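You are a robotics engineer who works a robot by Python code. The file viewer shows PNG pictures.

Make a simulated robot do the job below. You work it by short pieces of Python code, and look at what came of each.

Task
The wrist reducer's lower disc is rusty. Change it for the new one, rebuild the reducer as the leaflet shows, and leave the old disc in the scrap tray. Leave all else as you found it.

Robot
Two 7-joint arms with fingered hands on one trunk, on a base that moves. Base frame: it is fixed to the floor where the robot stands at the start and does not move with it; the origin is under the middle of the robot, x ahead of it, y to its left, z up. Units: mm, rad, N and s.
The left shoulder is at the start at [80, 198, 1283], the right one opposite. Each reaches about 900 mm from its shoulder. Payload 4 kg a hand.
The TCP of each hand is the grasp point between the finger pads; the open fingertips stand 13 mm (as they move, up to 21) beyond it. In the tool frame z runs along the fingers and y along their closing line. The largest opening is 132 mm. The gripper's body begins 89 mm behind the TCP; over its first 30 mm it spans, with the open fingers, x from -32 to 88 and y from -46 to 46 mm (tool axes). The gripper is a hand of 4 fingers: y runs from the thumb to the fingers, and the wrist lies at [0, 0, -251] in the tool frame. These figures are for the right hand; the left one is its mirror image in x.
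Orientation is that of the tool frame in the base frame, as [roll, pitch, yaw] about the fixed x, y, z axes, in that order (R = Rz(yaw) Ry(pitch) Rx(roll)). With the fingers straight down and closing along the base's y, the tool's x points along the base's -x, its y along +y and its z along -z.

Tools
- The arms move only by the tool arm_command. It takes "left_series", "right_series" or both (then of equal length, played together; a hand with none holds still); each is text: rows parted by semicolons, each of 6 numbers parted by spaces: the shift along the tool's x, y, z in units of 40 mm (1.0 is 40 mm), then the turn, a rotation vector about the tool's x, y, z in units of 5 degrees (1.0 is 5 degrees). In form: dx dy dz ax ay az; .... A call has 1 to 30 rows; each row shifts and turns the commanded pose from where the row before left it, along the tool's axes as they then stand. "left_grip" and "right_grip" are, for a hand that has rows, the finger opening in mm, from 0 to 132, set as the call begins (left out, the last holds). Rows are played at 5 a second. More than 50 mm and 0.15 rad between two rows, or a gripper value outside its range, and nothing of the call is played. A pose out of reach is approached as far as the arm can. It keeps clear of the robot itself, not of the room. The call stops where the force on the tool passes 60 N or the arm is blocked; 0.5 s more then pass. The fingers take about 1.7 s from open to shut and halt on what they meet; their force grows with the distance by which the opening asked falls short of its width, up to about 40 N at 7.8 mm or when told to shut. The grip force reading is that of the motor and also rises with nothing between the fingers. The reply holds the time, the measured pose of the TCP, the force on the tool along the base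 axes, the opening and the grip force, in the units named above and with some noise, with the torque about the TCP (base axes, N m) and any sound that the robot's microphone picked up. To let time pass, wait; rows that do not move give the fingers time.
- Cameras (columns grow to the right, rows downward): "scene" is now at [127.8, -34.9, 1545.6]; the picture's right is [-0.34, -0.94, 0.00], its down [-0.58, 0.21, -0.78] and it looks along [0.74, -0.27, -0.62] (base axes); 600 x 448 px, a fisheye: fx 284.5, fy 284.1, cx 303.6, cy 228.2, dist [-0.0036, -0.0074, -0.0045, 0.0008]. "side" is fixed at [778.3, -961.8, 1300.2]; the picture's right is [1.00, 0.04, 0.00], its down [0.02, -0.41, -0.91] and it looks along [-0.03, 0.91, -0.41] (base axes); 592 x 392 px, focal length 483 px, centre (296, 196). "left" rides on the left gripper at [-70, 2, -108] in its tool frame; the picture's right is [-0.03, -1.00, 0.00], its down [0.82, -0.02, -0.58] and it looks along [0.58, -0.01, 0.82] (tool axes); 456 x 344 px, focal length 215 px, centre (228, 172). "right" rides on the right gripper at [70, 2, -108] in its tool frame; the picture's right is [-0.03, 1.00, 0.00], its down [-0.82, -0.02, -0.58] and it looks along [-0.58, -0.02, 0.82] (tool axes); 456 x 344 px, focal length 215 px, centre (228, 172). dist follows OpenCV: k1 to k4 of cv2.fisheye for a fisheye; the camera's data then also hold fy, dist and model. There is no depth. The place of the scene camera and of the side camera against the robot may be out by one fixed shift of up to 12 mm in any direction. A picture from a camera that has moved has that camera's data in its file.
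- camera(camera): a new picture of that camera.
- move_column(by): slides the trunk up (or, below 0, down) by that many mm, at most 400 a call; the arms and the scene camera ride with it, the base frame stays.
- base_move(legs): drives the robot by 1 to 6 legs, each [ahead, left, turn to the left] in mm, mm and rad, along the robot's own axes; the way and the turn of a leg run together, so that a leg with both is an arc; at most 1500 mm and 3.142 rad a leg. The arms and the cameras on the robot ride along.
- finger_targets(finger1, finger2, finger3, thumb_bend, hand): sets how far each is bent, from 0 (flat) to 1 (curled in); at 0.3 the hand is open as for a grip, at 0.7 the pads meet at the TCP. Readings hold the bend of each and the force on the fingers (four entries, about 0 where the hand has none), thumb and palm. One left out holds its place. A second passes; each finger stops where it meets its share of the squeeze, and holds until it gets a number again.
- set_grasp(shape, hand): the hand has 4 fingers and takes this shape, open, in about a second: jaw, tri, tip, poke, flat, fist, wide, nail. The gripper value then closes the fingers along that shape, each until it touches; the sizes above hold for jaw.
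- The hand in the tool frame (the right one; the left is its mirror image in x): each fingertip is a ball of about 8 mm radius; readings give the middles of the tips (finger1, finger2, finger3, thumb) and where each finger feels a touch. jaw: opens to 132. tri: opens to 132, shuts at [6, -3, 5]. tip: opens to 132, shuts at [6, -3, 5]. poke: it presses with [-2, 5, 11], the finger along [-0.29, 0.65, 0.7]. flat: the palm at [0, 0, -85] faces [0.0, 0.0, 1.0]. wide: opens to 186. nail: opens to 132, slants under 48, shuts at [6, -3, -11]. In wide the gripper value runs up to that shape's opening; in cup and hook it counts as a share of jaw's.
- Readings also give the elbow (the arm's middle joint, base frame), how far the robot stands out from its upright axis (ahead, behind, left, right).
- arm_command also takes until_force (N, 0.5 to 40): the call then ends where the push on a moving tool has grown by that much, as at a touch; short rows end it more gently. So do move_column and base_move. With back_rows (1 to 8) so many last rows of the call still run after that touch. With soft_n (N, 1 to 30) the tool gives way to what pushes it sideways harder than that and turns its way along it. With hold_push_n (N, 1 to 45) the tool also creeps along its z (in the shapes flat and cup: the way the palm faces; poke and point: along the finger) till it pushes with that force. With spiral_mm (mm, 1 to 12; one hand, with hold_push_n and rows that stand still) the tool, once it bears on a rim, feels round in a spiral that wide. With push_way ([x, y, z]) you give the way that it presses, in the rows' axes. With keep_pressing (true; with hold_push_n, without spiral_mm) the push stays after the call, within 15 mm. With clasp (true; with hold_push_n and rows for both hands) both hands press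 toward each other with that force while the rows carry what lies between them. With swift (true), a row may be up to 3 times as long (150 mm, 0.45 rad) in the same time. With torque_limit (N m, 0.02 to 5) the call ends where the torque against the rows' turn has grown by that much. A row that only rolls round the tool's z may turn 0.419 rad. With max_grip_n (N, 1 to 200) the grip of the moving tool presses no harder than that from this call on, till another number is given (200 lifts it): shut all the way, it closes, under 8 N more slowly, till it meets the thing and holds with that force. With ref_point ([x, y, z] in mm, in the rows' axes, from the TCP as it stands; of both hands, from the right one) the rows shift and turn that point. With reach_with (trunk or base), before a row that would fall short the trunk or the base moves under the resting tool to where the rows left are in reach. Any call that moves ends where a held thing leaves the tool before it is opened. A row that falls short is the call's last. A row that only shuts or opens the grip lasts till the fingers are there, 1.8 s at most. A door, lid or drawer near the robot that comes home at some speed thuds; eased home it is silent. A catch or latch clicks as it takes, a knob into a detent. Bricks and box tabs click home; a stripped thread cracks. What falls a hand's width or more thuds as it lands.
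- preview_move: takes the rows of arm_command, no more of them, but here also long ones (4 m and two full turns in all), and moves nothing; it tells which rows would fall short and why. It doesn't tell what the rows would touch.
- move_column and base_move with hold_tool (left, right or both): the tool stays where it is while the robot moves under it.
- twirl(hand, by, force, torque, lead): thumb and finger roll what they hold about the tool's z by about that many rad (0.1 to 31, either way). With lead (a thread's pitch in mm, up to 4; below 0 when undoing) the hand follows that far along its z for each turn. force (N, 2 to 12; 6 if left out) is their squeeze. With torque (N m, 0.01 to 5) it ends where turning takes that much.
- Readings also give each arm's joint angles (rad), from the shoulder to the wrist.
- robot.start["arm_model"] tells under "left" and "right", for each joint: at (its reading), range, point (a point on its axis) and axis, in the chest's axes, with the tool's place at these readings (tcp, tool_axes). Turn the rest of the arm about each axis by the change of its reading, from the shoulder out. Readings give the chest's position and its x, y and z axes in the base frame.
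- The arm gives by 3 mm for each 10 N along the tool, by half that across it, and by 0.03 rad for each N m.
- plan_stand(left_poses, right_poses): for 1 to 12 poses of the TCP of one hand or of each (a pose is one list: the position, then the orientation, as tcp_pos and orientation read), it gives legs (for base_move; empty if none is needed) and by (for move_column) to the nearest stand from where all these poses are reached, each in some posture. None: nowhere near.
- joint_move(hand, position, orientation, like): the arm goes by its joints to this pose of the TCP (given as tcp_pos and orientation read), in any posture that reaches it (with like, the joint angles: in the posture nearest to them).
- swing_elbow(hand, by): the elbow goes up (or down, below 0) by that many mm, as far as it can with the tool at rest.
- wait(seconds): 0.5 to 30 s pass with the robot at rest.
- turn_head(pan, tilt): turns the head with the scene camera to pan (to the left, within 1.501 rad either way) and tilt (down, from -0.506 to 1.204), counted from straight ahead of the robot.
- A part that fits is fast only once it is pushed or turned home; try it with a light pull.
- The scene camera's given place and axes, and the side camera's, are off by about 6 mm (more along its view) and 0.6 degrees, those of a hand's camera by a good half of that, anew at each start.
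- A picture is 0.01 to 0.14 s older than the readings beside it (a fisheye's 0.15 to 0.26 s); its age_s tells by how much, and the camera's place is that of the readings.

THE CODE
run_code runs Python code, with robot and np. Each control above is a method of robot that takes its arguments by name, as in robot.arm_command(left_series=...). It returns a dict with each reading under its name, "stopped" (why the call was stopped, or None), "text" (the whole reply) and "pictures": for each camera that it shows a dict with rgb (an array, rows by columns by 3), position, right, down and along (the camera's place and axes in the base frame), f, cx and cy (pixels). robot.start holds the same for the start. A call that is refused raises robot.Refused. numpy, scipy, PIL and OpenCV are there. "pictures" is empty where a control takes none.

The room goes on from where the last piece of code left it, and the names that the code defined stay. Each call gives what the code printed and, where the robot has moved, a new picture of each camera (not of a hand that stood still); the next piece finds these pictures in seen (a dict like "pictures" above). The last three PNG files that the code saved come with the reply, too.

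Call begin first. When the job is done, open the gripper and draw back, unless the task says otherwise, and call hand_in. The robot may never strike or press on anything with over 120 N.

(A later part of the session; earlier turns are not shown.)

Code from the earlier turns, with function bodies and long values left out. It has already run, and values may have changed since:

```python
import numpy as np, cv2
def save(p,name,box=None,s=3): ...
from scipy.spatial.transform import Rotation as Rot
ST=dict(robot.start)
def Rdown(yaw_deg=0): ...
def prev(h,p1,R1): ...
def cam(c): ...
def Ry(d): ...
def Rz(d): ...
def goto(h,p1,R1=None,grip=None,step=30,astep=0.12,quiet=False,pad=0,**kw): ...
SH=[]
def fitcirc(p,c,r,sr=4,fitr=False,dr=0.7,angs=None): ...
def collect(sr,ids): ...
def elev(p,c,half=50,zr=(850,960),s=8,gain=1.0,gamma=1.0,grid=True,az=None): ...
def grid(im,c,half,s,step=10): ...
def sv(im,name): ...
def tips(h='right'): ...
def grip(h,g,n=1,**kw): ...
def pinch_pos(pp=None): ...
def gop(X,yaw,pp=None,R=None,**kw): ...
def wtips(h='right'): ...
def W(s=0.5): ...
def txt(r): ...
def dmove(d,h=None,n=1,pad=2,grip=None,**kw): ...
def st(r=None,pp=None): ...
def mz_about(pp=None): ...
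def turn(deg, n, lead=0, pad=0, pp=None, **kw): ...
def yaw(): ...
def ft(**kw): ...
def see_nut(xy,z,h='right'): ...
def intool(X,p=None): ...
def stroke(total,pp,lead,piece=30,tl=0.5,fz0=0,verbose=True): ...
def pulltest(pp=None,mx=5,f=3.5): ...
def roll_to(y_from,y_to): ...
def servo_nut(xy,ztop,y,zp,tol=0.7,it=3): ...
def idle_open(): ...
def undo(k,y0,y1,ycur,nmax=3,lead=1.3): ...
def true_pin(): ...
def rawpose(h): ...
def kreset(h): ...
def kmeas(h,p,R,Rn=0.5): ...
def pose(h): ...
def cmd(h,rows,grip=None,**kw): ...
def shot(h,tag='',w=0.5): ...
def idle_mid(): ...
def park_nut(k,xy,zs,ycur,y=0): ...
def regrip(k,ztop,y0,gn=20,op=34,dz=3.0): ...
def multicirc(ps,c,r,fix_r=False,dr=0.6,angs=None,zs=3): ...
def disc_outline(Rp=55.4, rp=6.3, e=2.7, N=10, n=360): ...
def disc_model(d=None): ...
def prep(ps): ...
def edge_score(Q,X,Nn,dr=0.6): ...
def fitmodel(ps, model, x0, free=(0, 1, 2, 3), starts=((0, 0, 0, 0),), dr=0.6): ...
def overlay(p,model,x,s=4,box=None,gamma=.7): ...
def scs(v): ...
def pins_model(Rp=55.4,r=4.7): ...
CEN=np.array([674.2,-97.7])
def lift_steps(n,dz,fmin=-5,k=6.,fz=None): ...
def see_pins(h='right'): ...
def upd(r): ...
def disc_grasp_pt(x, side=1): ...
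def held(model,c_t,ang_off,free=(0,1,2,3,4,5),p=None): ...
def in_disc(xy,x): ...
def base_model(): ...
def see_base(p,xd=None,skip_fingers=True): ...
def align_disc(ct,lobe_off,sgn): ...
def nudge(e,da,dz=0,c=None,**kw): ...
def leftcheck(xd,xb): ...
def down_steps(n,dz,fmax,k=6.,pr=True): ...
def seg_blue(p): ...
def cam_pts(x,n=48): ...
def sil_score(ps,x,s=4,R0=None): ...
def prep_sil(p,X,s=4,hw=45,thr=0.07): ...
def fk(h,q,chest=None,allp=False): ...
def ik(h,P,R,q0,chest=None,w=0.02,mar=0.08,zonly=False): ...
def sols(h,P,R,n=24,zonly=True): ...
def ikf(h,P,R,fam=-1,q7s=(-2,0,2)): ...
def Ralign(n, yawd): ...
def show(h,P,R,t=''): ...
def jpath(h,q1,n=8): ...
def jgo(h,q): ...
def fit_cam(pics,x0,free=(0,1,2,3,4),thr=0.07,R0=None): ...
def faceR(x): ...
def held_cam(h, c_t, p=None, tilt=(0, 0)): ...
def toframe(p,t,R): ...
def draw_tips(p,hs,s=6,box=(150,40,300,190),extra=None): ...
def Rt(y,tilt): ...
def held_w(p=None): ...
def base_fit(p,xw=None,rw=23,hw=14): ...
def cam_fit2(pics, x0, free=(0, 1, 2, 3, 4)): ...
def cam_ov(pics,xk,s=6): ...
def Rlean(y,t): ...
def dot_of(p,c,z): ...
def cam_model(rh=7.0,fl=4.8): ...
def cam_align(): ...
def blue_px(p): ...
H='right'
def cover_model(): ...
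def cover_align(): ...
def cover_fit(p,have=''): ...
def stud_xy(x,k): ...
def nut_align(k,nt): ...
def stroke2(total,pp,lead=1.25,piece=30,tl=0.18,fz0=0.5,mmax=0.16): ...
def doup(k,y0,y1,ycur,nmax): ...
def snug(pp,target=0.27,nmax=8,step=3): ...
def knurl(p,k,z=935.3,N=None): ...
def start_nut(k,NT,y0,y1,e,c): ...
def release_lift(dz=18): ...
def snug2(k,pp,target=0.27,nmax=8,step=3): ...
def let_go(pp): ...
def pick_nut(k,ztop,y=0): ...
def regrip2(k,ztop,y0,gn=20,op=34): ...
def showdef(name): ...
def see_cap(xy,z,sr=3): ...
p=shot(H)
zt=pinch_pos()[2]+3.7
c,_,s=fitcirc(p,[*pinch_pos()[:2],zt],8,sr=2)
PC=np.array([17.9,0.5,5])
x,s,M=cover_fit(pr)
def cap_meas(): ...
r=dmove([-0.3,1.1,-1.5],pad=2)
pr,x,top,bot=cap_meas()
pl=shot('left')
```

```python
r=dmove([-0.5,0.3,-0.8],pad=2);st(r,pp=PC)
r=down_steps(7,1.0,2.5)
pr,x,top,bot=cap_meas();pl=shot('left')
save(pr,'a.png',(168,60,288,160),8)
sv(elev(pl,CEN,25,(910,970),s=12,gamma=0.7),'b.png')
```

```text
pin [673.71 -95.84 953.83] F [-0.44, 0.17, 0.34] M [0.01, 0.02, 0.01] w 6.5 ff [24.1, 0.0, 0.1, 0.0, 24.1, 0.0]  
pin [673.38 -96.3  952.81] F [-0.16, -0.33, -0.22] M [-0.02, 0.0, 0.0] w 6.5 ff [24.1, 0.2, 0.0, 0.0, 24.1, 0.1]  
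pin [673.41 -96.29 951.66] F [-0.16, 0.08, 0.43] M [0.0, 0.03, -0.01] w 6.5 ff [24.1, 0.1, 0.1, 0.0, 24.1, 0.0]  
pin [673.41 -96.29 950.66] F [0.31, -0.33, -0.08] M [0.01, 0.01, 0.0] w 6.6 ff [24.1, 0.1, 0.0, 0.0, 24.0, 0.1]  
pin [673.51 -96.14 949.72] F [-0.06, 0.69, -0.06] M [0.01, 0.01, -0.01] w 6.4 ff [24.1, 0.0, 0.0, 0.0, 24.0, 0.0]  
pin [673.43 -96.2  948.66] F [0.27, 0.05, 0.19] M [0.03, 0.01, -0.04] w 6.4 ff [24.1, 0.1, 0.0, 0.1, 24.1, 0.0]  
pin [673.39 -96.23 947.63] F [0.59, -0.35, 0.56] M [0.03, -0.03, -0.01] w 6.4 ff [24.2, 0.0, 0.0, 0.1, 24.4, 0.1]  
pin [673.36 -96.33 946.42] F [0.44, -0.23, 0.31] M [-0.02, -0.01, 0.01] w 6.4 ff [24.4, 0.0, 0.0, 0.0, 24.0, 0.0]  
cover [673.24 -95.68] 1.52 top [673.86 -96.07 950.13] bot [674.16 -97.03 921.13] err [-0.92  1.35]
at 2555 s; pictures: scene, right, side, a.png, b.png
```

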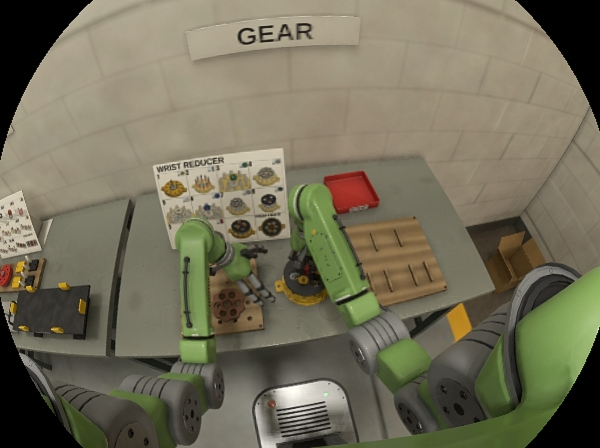

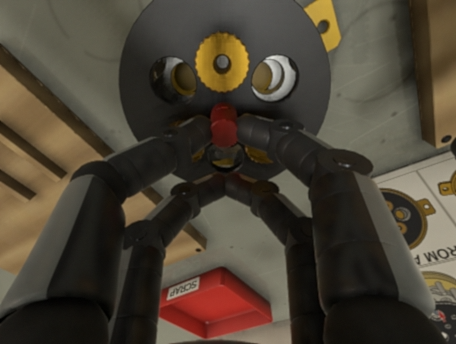

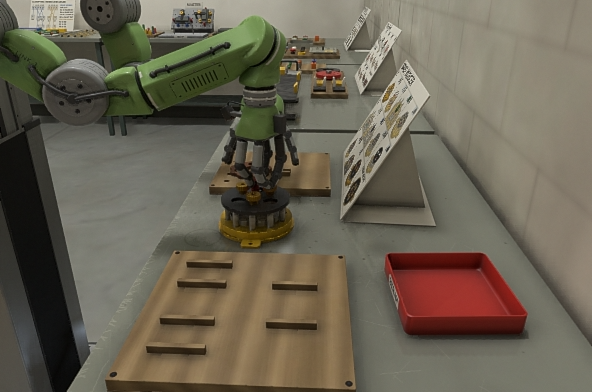

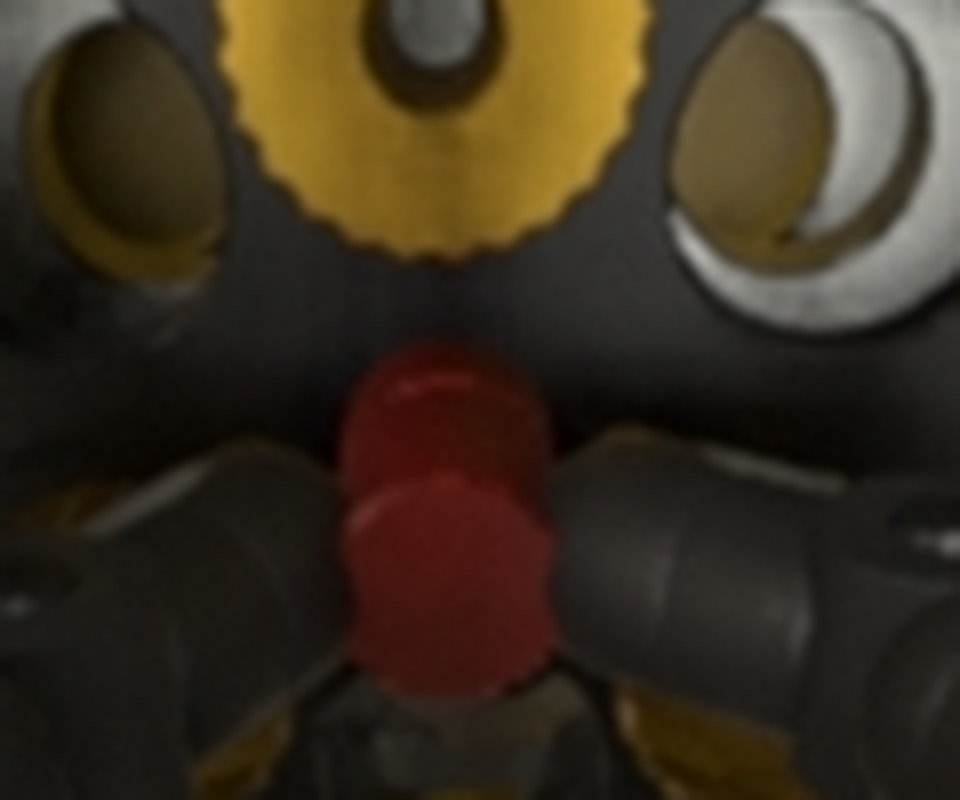

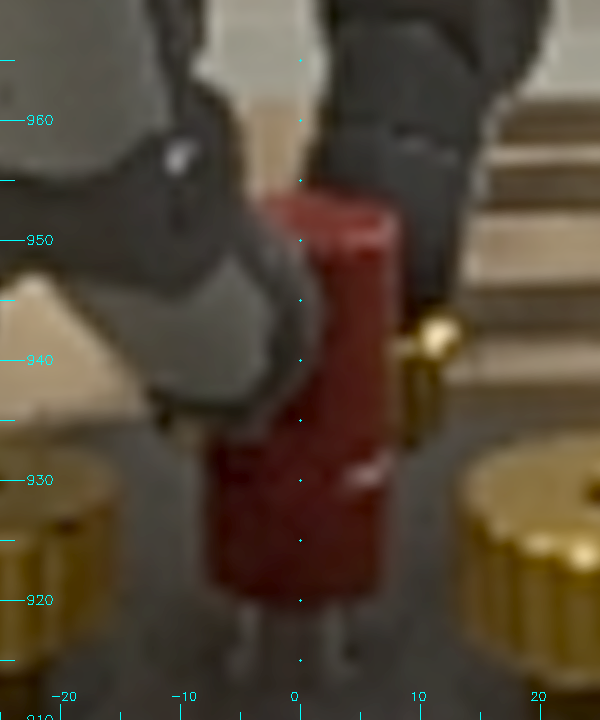

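```python
for i in range(10):
    r=dmove([0,0,-0.8],pad=2);st(r);print('  ',r['text'].split('time:')[0].strip()[:200],r.get('right_touch'))
    if r['stopped'] or ST[H+'_mean force'][2]>9 or pinch_pos()[2]<939.5: break
pr=shot(H);pl=shot('left')
save(pr,'a.png',(168,60,288,160),8)
sv(elev(pl,CEN,25,(905,965),s=12,gamma=0.6),'b.png')
```

```text
pin [673.37 -96.63 945.79] F [0.21, -0.12, 0.14] M [-0.02, 0.02, 0.0] w 6.4 ff [24.2, 0.1, 0.0, 0.1, 24.2, 0.0]  
    [[18.8, 8.2, 4.8], None, None, [17.5, -6.5, 5.1]]
pin [673.55 -96.58 945.04] F [0.18, -0.63, 0.1] M [-0.01, 0.02, 0.03] w 6.4 ff [24.1, 0.1, 0.1, 0.0, 24.2, 0.1]  
    [[19.3, 7.7, 4.5], None, None, [18.6, -7.0, 5.5]]
pin [673.55 -96.58 944.24] F [-0.33, -0.52, 0.23] M [-0.05, -0.03, 0.0] w 6.4 ff [24.1, 0.0, 0.0, 0.0, 24.3, 0.0]  
    [[19.2, 7.8, 4.4], None, None, [17.7, -7.5, 4.8]]
pin [673.56 -96.57 943.46] F [0.16, -0.22, 0.07] M [-0.01, 0.01, -0.01] w 6.4 ff [24.2, 0.0, 0.0, 0.1, 24.2, 0.0]  
    [[19.0, 8.1, 4.9], None, None, [18.3, -6.7, 5.3]]
pin [673.48 -96.65 942.43] F [0.13, -0.53, -0.54] M [0.01, 0.02, 0.02] w 6.4 ff [24.2, 0.0, 0.0, 0.1, 24.3, 0.0]  
    [[19.2, 8.0, 4.7], None, None, [17.5, -7.1, 5.5]]
pin [673.52 -96.75 941.58] F [0.45, -0.28, 0.18] M [-0.02, 0.0, 0.01] w 6.4 ff [24.1, 0.0, 0.0, 0.0, 24.5, 0.0]  
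    [[18.6, 7.8, 4.8], None, None, [18.8, -6.7, 5.3]]
pin [673.51 -96.88 940.68] F [-0.12, -0.37, -0.19] M [0.0, 0.0, -0.02] w 6.4 ff [24.1, 0.0, 0.0, 0.0, 24.2, 0.0]  
    [[19.4, 8.2, 4.9], None, None, [17.4, -6.7, 5.2]]
pin [673.54 -96.95 939.84] F [-0.36, -0.26, 0.39] M [0.01, -0.03, -0.02] w 6.4 ff [24.1, 0.0, 0.0, 0.1, 24.3, 0.0]  
    [[19.0, 8.4, 5.6], None, None, [18.6, -6.6, 5.1]]
pin [673.6  -96.85 939.05] F [0.09, -0.56, 0.19] M [0.0, -0.01, 0.01] w 6.4 ff [24.1, 0.0, 0.0, 0.0, 24.5, 0.0]  
    [[19.3, 8.2, 5.1], None, None, [17.8, -6.5, 5.2]]
at 2564 s; pictures: scene, right, side, a.png, b.png
```

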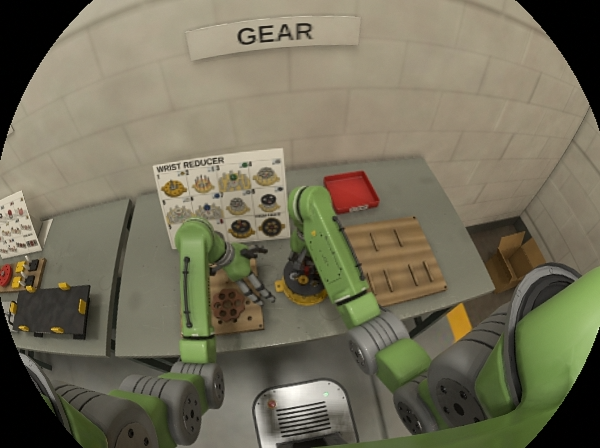

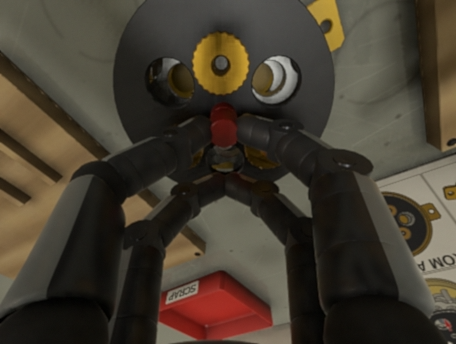

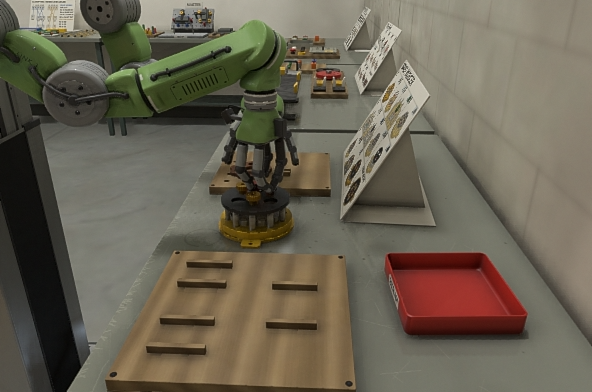

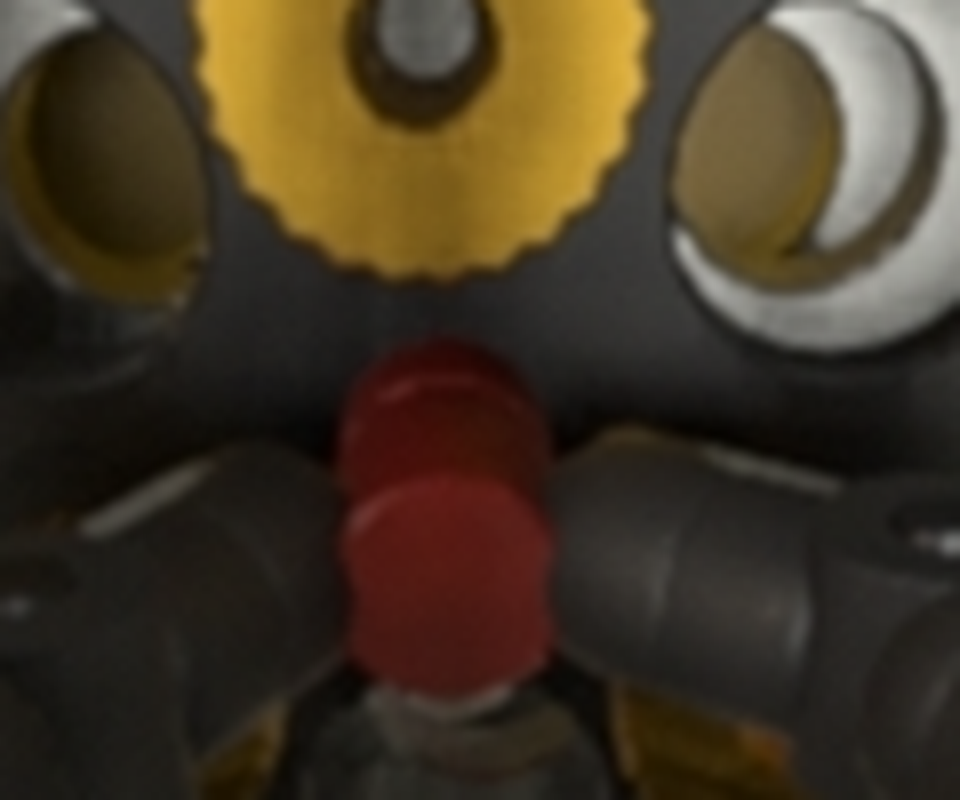

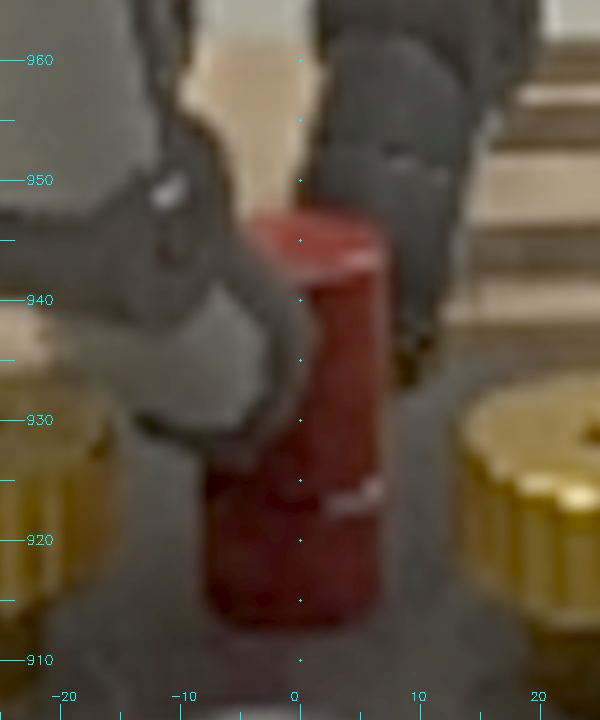

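```python
for i in range(10):
    r=dmove([0,0,-0.6],pad=2);st(r);print('  ',r['text'].split('time:')[0].strip()[:200],r.get('right_touch'))
    if r['stopped'] or ST[H+'_mean force'][2]>8 or pinch_pos()[2]<934: break
pr=shot(H);pl=shot('left')
save(pr,'a.png',(168,60,288,160),8)
sv(elev(pl,CEN,25,(905,965),s=12,gamma=0.6),'b.png')
old=[(i,q) for i,q in enumerate(SH) if q['h']=='left' and np.linalg.norm(q['tcp']-[674,30,950])<4][:3];print([i for i,q in old])
sv(elev(old[0][1],CEN,25,(905,965),s=12,gamma=0.6),'c.png')
```

```text
pin [673.59 -96.77 938.47] F [-0.32, -0.76, 0.8] M [0.01, 0.04, 0.02] w 6.4 ff [24.1, 0.1, 0.1, 0.1, 24.8, 0.0]  
    [[17.5, 7.3, 4.8], None, None, [18.0, -6.8, 4.8]]
pin [673.59 -96.77 937.87] F [0.38, -0.55, 1.12] M [-0.02, 0.01, 0.02] w 6.4 ff [24.1, 0.0, 0.0, 0.0, 24.9, 0.1]  
    [[19.3, 8.7, 5.7], None, None, [17.2, -7.7, 4.9]]
pin [673.48 -96.74 937.63] F [1.18, -1.24, 2.09] M [0.0, 0.02, 0.0] w 6.4 ff [24.3, 0.0, 0.0, 0.0, 24.8, 0.0]  
    [[19.4, 7.8, 4.6], None, None, [18.0, -7.1, 5.0]]
pin [673.48 -96.74 937.03] F [0.75, -1.82, 3.33] M [0.04, 0.05, 0.03] w 6.5 ff [24.3, 0.1, 0.0, 0.0, 25.7, 0.1]  
    [[18.1, 8.4, 4.7], None, None, [17.2, -6.7, 4.3]]
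pin [673.48 -96.74 936.43] F [0.58, -1.26, 4.17] M [0.01, 0.02, 0.07] w 6.5 ff [24.4, 0.0, 0.0, 0.0, 25.5, 0.0]  
    [[19.3, 7.8, 4.2], None, None, [17.7, -7.3, 4.7]]
pin [673.47 -96.75 938.03] F [0.06, -1.34, 5.42] M [0.06, 0.1, -0.04] w 6.5 ff [24.8, 0.0, 0.0, 0.0, 26.8, 0.1]  
    [[19.1, 7.6, 4.4], None, None, [17.9, -7.1, 5.4]]
pin [674.03 -96.9  938.16] F [0.28, -2.22, 8.28] M [0.07, 0.14, 0.05] w 7.0 ff [25.5, 0.0, 0.1, 0.1, 27.4, 0.1]  
    [[18.9, 8.2, 6.2], None, None, [18.0, -7.2, 4.5]]
[32, 34, 36]
at 2570 s; pictures: scene, side, a.png, b.png, c.png
```

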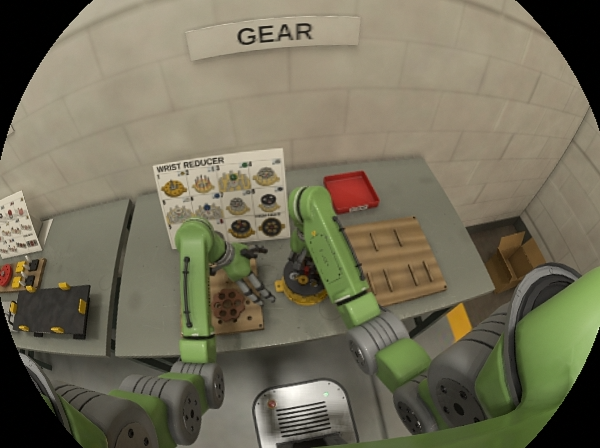

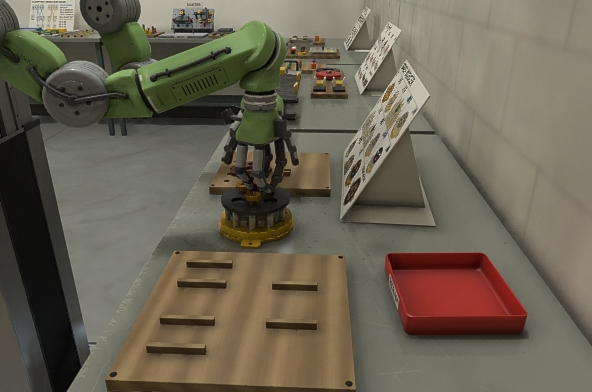

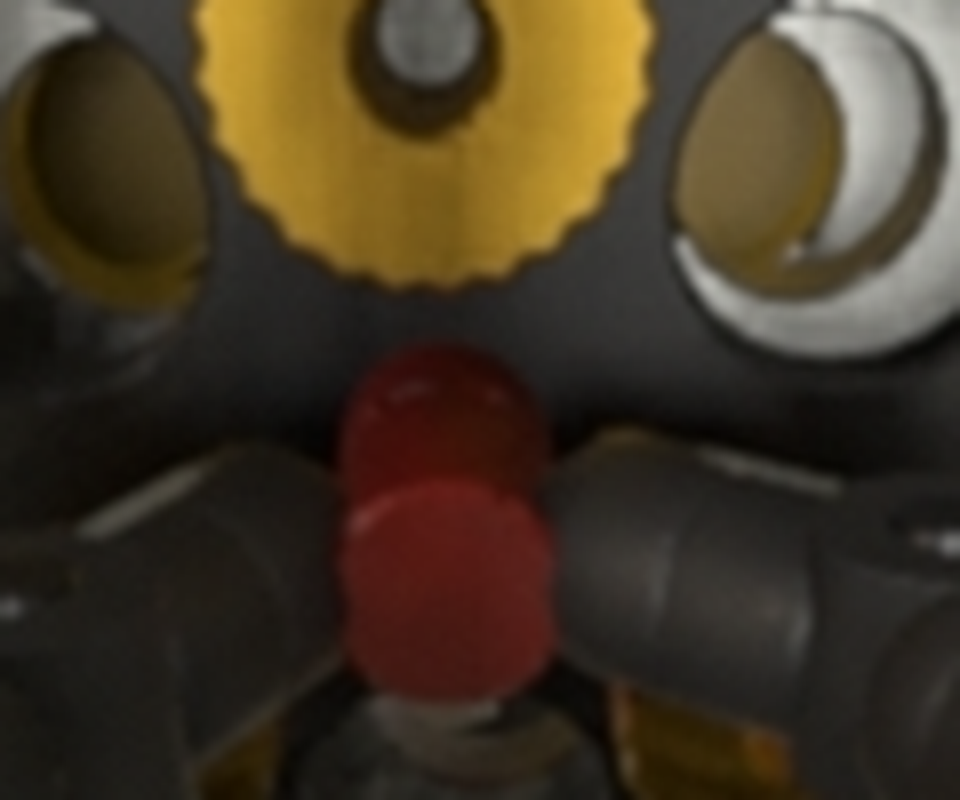

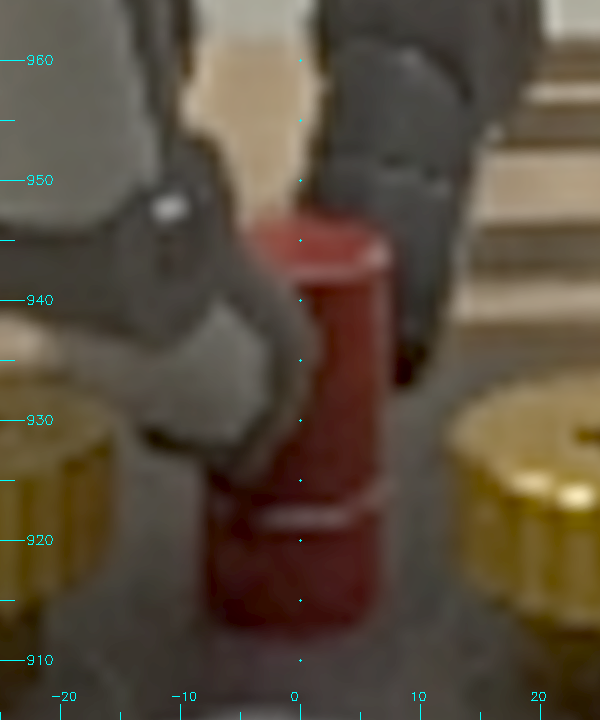

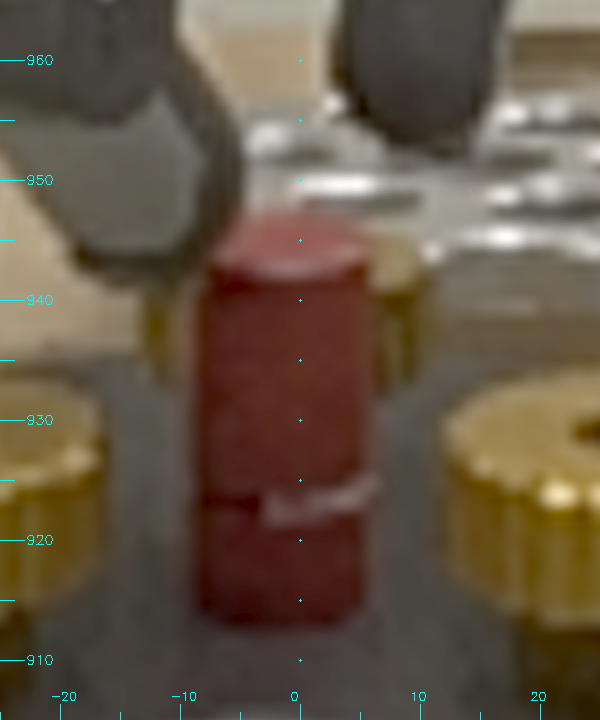

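```python
for i in range(4):
    r=dmove([0,0,-0.6],pad=2);st(r);print('  ',r['text'].split('time:')[0].strip()[:200],[l for l in r['text'].split('\n') if 'click' in l or 'sound' in l])
    if r['stopped'] or ST[H+'_mean force'][2]>11: break
print(r['text'])
for i in range(14):
    r=dmove([0,0,0.7],pad=2);st(r)
    if r['stopped'] or ST[H+'_mean force'][2]<-2.2 or pinch_pos()[2]>942.5: break
pl=shot('left')
sv(elev(pl,CEN,25,(905,965),s=12,gamma=0.6),'b.png')
```

```text
pin [673.72 -96.71 937.16] F [1.23, -2.2, 8.34] M [0.07, 0.11, 0.01] w 7.0 ff [25.7, 0.0, 0.0, 0.0, 27.3, 0.1]  
    []
   >>> heard: snap t 2571.4
pin [673.97 -96.79 937.11] F [-0.16, -2.04, 9.66] M [0.14, 0.15, 0.02] w 7.3 ff [25.6, 0.1, 0.0, 0.1, 28.2, 0.1]  ['heard: snap']
    []
pin [673.97 -96.79 936.51] F [-0.9, -1.84, 10.39] M [0.08, 0.16, 0.05] w 7.3 ff [25.6, 0.0, 0.0, 0.0, 28.3, 0.0]  
    []
pin [673.97 -96.79 935.91] F [-1.58, -2.61, 10.31] M [0.13, 0.18, 0.04] w 7.3 ff [25.7, 0.0, 0.0, 0.0, 28.3, 0.0]  
    []
time: 2573.0
left_tcp_pos: [672.3, 29.7, 949.7]
left_orientation: [3.141, -0.489, -1.569]
left_ft_force: [1.1, -0.2, -0.1]
left_mean force: [0.33, 0.0, 0.08]
left_moment: [0.0, -0.03, -0.01]
left_width: 132.0
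left_finger_force: 0.0
left_shape: jaw
left_bend: [0.3, 0.29, 0.3, 0.3]
left_finger forces: [0.1, 0.1, 0.1, 0.0, 0.1, 0.0]
left_fingertips: [[-18.2, 73.9, 5.5], [18.3, 74.8, 5.4], [18.3, -73.8, 5.6], [-18.1, -74.2, 6.3]]
left_joint angles: [-0.127, 0.272, -0.157, 1.864, 1.412, -2.388, -1.932]
left_elbow: [379.8, 187.4, 1085.2]
right_tcp_pos: [690.0, -106.2, 943.2]
right_orientation: [-3.136, 0.0, 2.601]
right_ft_force: [-1.1, -2.0, 9.7]
right_mean force: [-1.58, -2.61, 10.31]
right_moment: [0.13, 0.18, 0.04]
right_width: 7.3
right_finger_force: 24.6
right_shape: tip
right_bend: [0.68, 0.72, 0.72, 0.67]
right_finger forces: [25.7, 0.0, 0.0, 0.0, 28.3, 0.0]
right_fingertips: [[17.1, 13.3, 4.9], [-18.1, 5.2, 3.5], [-18.2, -4.6, 2.7], [18.3, -12.8, 4.9]]
right_touch: [[19.2, 7.9, 4.9], -, -, [18.9, -8.1, 5.1]]
right_joint angles: [-0.223, -0.093, 0.77, 1.216, 2.203, 2.436, 1.398]
right_elbow: [394.7, -168.3, 1134.0]
right joints allow a turn about the tool's z of: [1.745, -4.712]
trunk travel left (down, up): [-817.0, 23.0]
robot x, y, heading: [197.4, -0.9, 0.0]
stands out: [556.0, 275.0, 275.0, 279.0]
chest position: [201.4, -0.5, 1406.9]
chest axes: [[1.0, 0.0, -0.001], [0.0, 1.0, 0.0002], [0.001, -0.0002, 1.0]]
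head pan, tilt: [-0.202, 0.951]
stops so far: 3
pin [673.97 -96.79 936.61] F [-0.92, -1.98, 10.39] M [0.11, 0.2, 0.05] w 7.3 ff [25.6, 0.0, 0.0, 0.1, 28.3, 0.1]  
pin [673.97 -96.79 937.31] F [0.07, -2.38, 9.15] M [0.08, 0.12, 0.03] w 7.3 ff [25.7, 0.0, 0.0, 0.0, 27.5, 0.0]  
pin [673.97 -96.79 938.01] F [-0.88, -1.76, 6.46] M [0.07, 0.13, 0.03] w 7.3 ff [25.4, 0.0, 0.0, 0.1, 27.4, 0.0]  
pin [673.97 -96.79 938.71] F [-0.9, -1.46, 6.75] M [0.06, 0.1, 0.05] w 7.3 ff [25.4, 0.0, 0.0, 0.0, 27.5, 0.0]  
pin [673.97 -96.79 939.41] F [0.65, -1.65, 4.43] M [0.02, 0.03, 0.02] w 7.3 ff [25.7, 0.1, 0.0, 0.0, 26.4, 0.0]  
pin [673.97 -96.79 940.11] F [1.19, -1.34, 4.33] M [0.03, 0.05, -0.01] w 7.3 ff [25.6, 0.1, 0.1, 0.1, 26.5, 0.0]  
pin [673.88 -96.25 939.58] F [0.14, -1.0, 3.97] M [0.09, 0.02, -0.01] w 7.3 ff [25.3, 0.0, 0.0, 0.0, 26.6, 0.1]  
pin [673.88 -96.25 940.28] F [-0.03, -1.64, 3.09] M [0.06, 0.09, 0.0] w 7.3 ff [25.4, 0.0, 0.1, 0.1, 26.6, 0.0]  
pin [673.88 -96.25 940.98] F [-0.26, -1.21, 1.96] M [0.02, 0.04, 0.03] w 7.2 ff [25.3, 0.0, 0.0, 0.0, 26.4, 0.1]  
pin [673.7  -96.25 939.89] F [2.43, -1.06, 0.43] M [0.01, -0.05, 0.01] w 7.2 ff [25.8, 0.0, 0.0, 0.0, 25.2, 0.0]  
pin [673.7  -96.25 940.59] F [4.06, -0.92, -2.36] M [0.0, -0.08, -0.02] w 7.2 ff [25.8, 0.0, 0.1, 0.0, 24.4, 0.0]
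at 2582 s; pictures: scene, side, b.png
```

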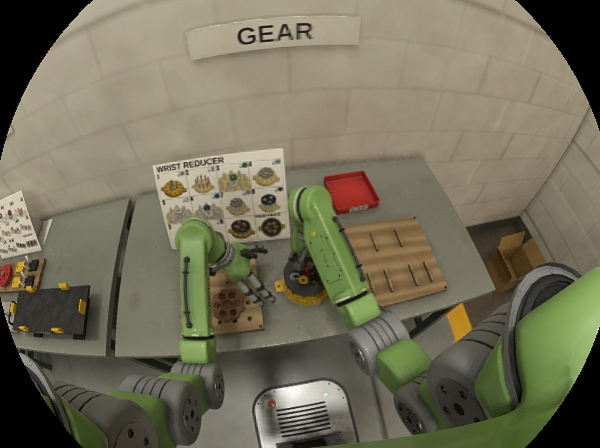

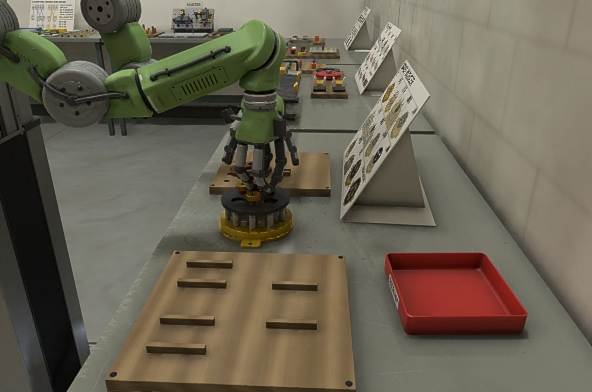

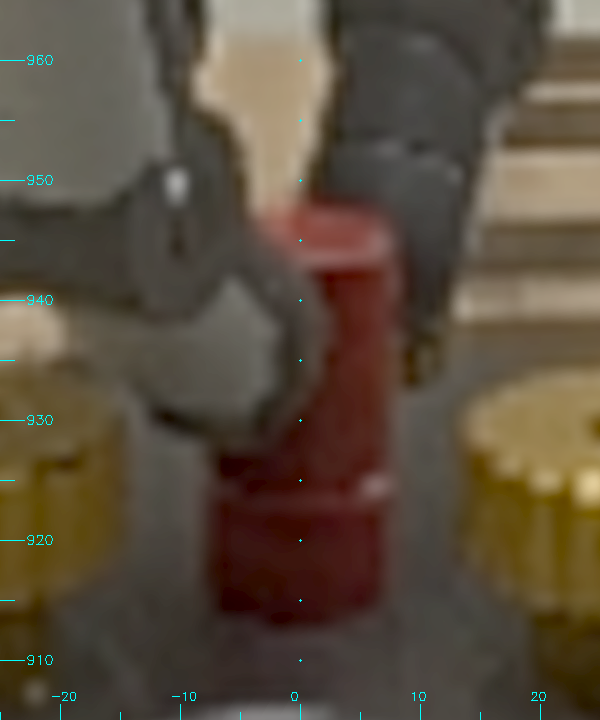

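```python
for i in range(6):
    r=dmove([0,0,-0.8],pad=2);st(r)
    if ST[H+'_mean force'][2]>1.5: break
r=grip(H,19,n=6);st(r);print(tips())
r=dmove([0,0,4],n=2,pad=1);st(r)
r=dmove([0,0,40],n=4,pad=1);st(r)
pr=shot(H);pl=shot('left')
save(pr,'a.png',(108,0,348,200),4)
sv(elev(pl,CEN,60,(890,960),s=8,gamma=0.6),'b.png')
sv(elev(old[0][1],CEN,60,(890,960),s=8,gamma=0.6),'c.png')
```

```text
pin [673.7  -96.25 939.79] F [3.36, -2.17, -0.56] M [0.01, -0.03, -0.02] w 7.2 ff [25.2, 0.1, 0.0, 0.0, 25.6, 0.0]  
pin [673.83 -96.26 939.36] F [0.69, -1.76, 1.7] M [0.05, 0.01, 0.01] w 7.2 ff [25.0, 0.1, 0.1, 0.0, 26.1, 0.0]  
pin [671.68 -95.56 938.93] F [-1.18, 0.38, 1.89] M [0.04, 0.04, 0.0] w 18.7 ff [3.0, 0.0, 0.1, 0.1, 3.3, 0.1]  
[[ 18.2  17.4   4.9]
 [-18.5  10.1   3.9]
 [-18.  -10.7   4. ]
 [ 18.8 -17.6   4. ]]
pin [673.31 -97.05 943.36] F [-2.3, 0.5, 0.1] M [0.02, 0.02, 0.04] w 18.1 ff [1.7, 0.1, 0.1, 0.1, 0.0, 0.0]  
pin [673.85 -96.28 983.67] F [-0.3, -0.1, 0.3] M [0.02, 0.0, -0.02] w 18.2 ff [0.0, 0.0, 0.0, 0.0, 0.0, 0.0]
at 2590 s; pictures: scene, right, side, a.png, b.png, c.png
```

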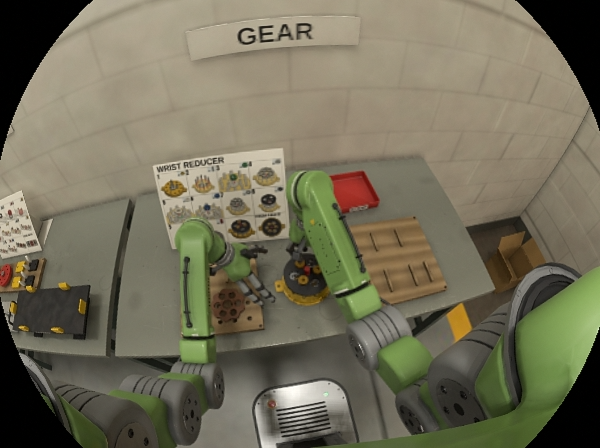

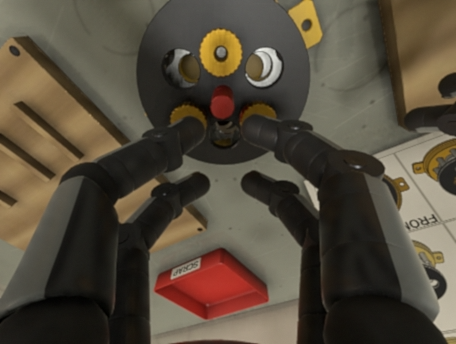

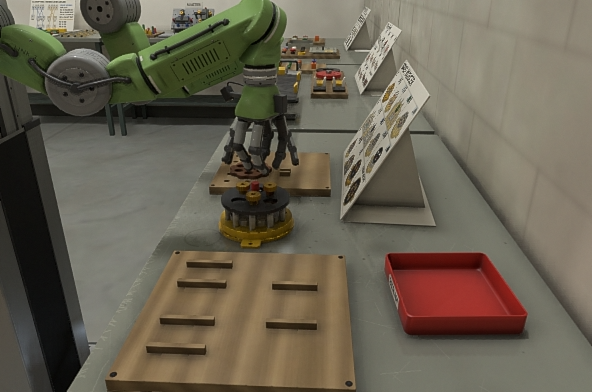

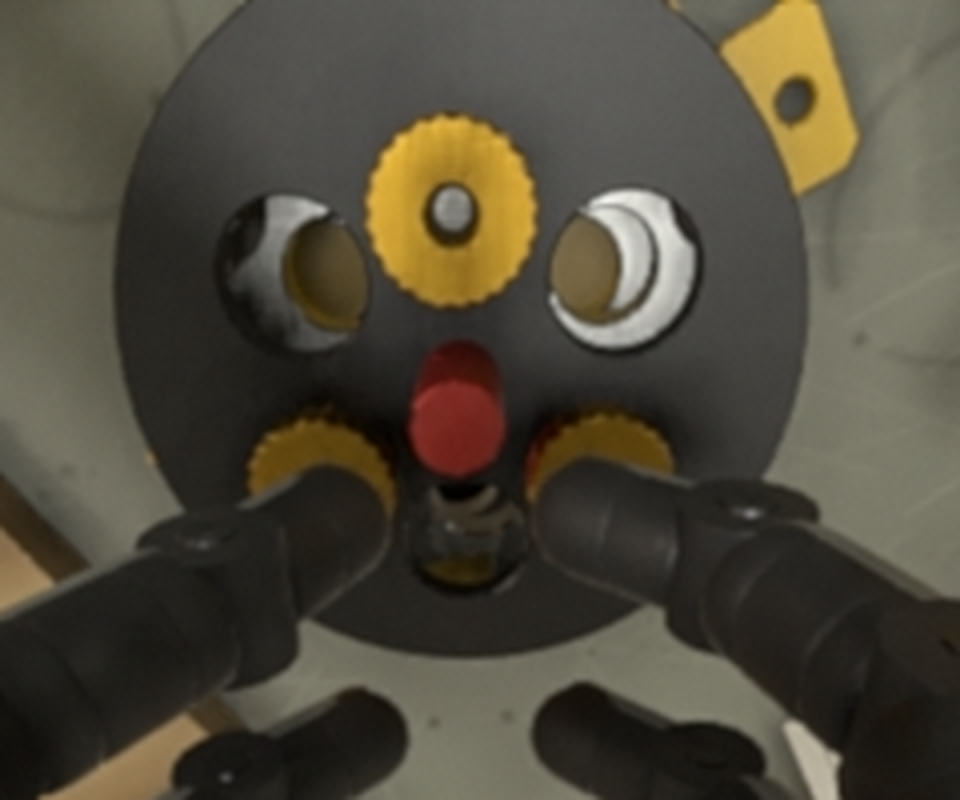

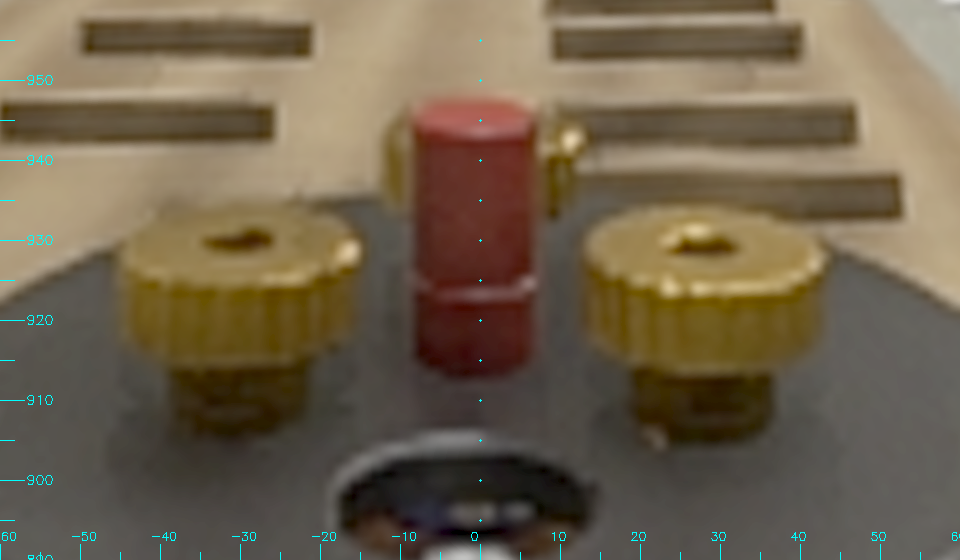

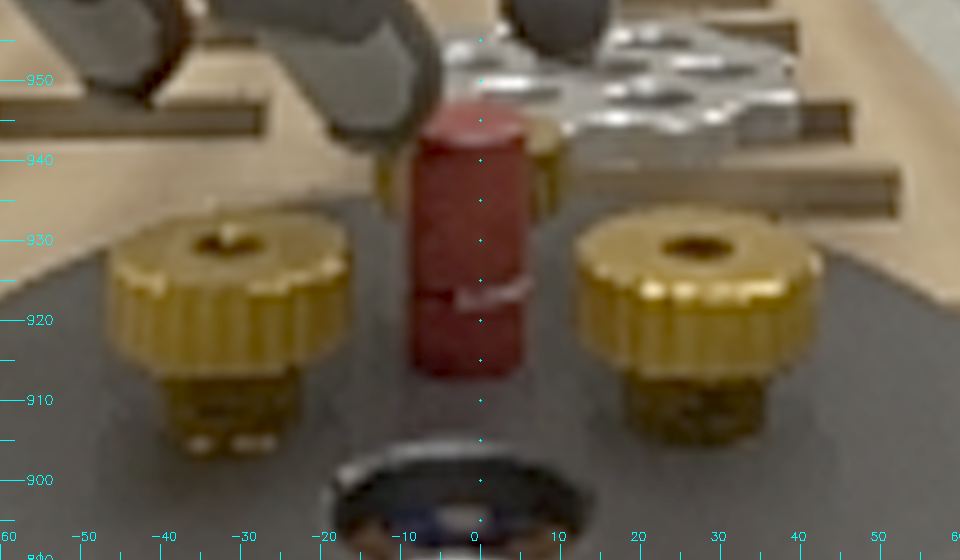

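```python
r=goto('left',[674,60,965],Rz(90)@Ry(28)@Rdown(),quiet=True)
prev('left',[690,150,1010],Rz(110)@Ry(20)@Rdown())
r=goto('left',[690,150,1010],Rz(110)@Ry(20)@Rdown(),grip=60);assert not r['stopped']
prev('left',[700,400,1000],Rdown(180))
print(ST['left_joint angles'])
```

```text
every row is in reach
left fingertips at the last pose, as now bent (base frame): [[615.0, 139.0, 999.0], [625.0, 107.0, 1011.0], [765.0, 158.0, 1011.0], [754.0, 189.0, 998.0]]
left p [ 689.74  150.36 1010.72] eul [-179.97  -20.11  -70.19] F [-0.1, -0.2, 0.2] M [-0.04, 0.0, 0.0] w 70.7 gf 2.4 stop None t 2592.2
every row is in reach
left fingertips at the last pose, as now bent (base frame): [[682.0, 361.0, 994.0], [718.0, 361.0, 994.0], [718.0, 439.0, 994.0], [682.0, 442.0, 993.0]]
[0.091, 0.063, 0.34, 1.789, 1.705, -2.883, -1.361]
at 2592 s; pictures: scene, left, side
```

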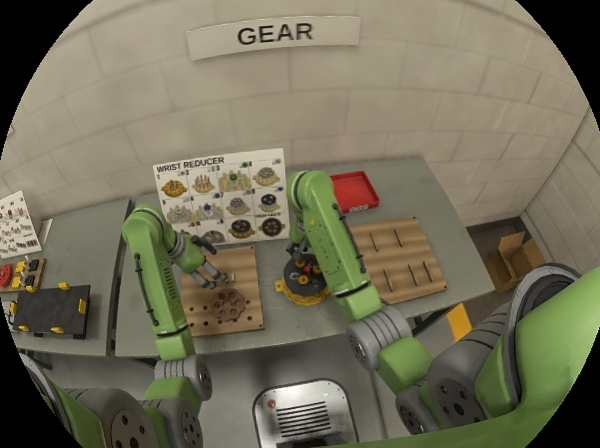

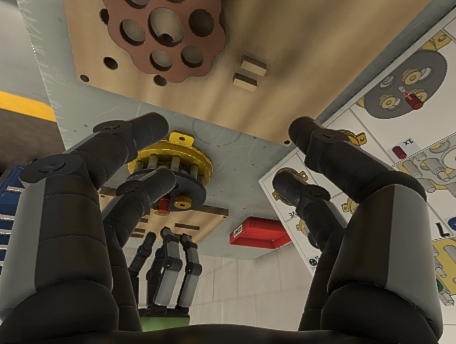

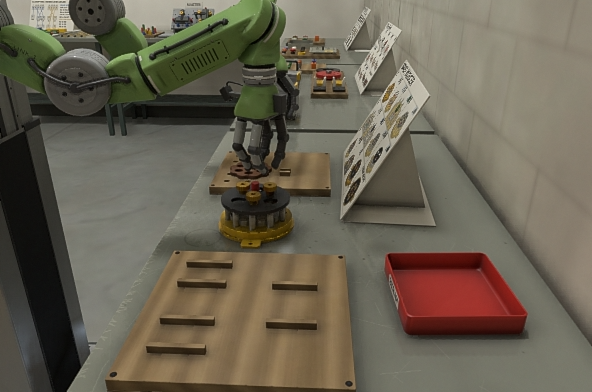

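```python
r=goto('left',[700,400,1000],Rdown(180));assert not r['stopped']
def eul(R): return list(map(float,Rot.from_matrix(R).as_euler('xyz')))
for X in ([965,-330,866],[985,-330,866]):
    print(X, {k:v for k,v in robot.plan_stand(right_poses=[[*X,*eul(Rdown(0))],[X[0],X[1],930,*eul(Rdown(0))]]).items() if k in('legs','by','text')})
prev(H,[965,-330,900],Rdown(0))
upd(robot.turn_head(pan=-0.3,tilt=1.204));ps=cam('scene');save(ps,'a.png',(150,150,600,448),2.5)
upd(robot.turn_head(pan=-0.202,tilt=0.951))
pd=cam('side');save(pd,'b.png',(350,220,560,370),5)
```

```text
left p [699.66 400.29 998.8 ] eul [179.79  -0.23   0.06] F [0.5, -0.3, 0.0] M [-0.02, 0.01, 0.01] w 59.5 gf 0.1 stop None t 2595.0
[965, -330, 866] {'text': 'legs: [[225.0, -75.0, 0.0]]\nby: -100.0', 'legs': [[225.0, -75.0, 0.0]], 'by': -100.0}
[985, -330, 866] {'text': 'legs: [[300.0, -75.0, 0.0]]\nby: 0.0', 'legs': [[300.0, -75.0, 0.0]], 'by': 0.0}
right hand would fall short: row 6, 7, 8 (row 6: the arm is stretched; short by 26.0 mm and 0.035 rad; no clear posture reaches the last pose from here; it does with the base 100.0 mm ahead and 0.0 to the left and the trunk moved by -300.0; with reach_with the robot looks for a place from which the rows are in reach)
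right fingertips at the last pose, as now bent (base frame): [[946.0, -313.0, 895.0], [982.0, -313.0, 895.0], [983.0, -347.0, 895.0], [947.0, -347.0, 894.0]]
at 2597 s; pictures: scene, left, side, a.png, b.png
```

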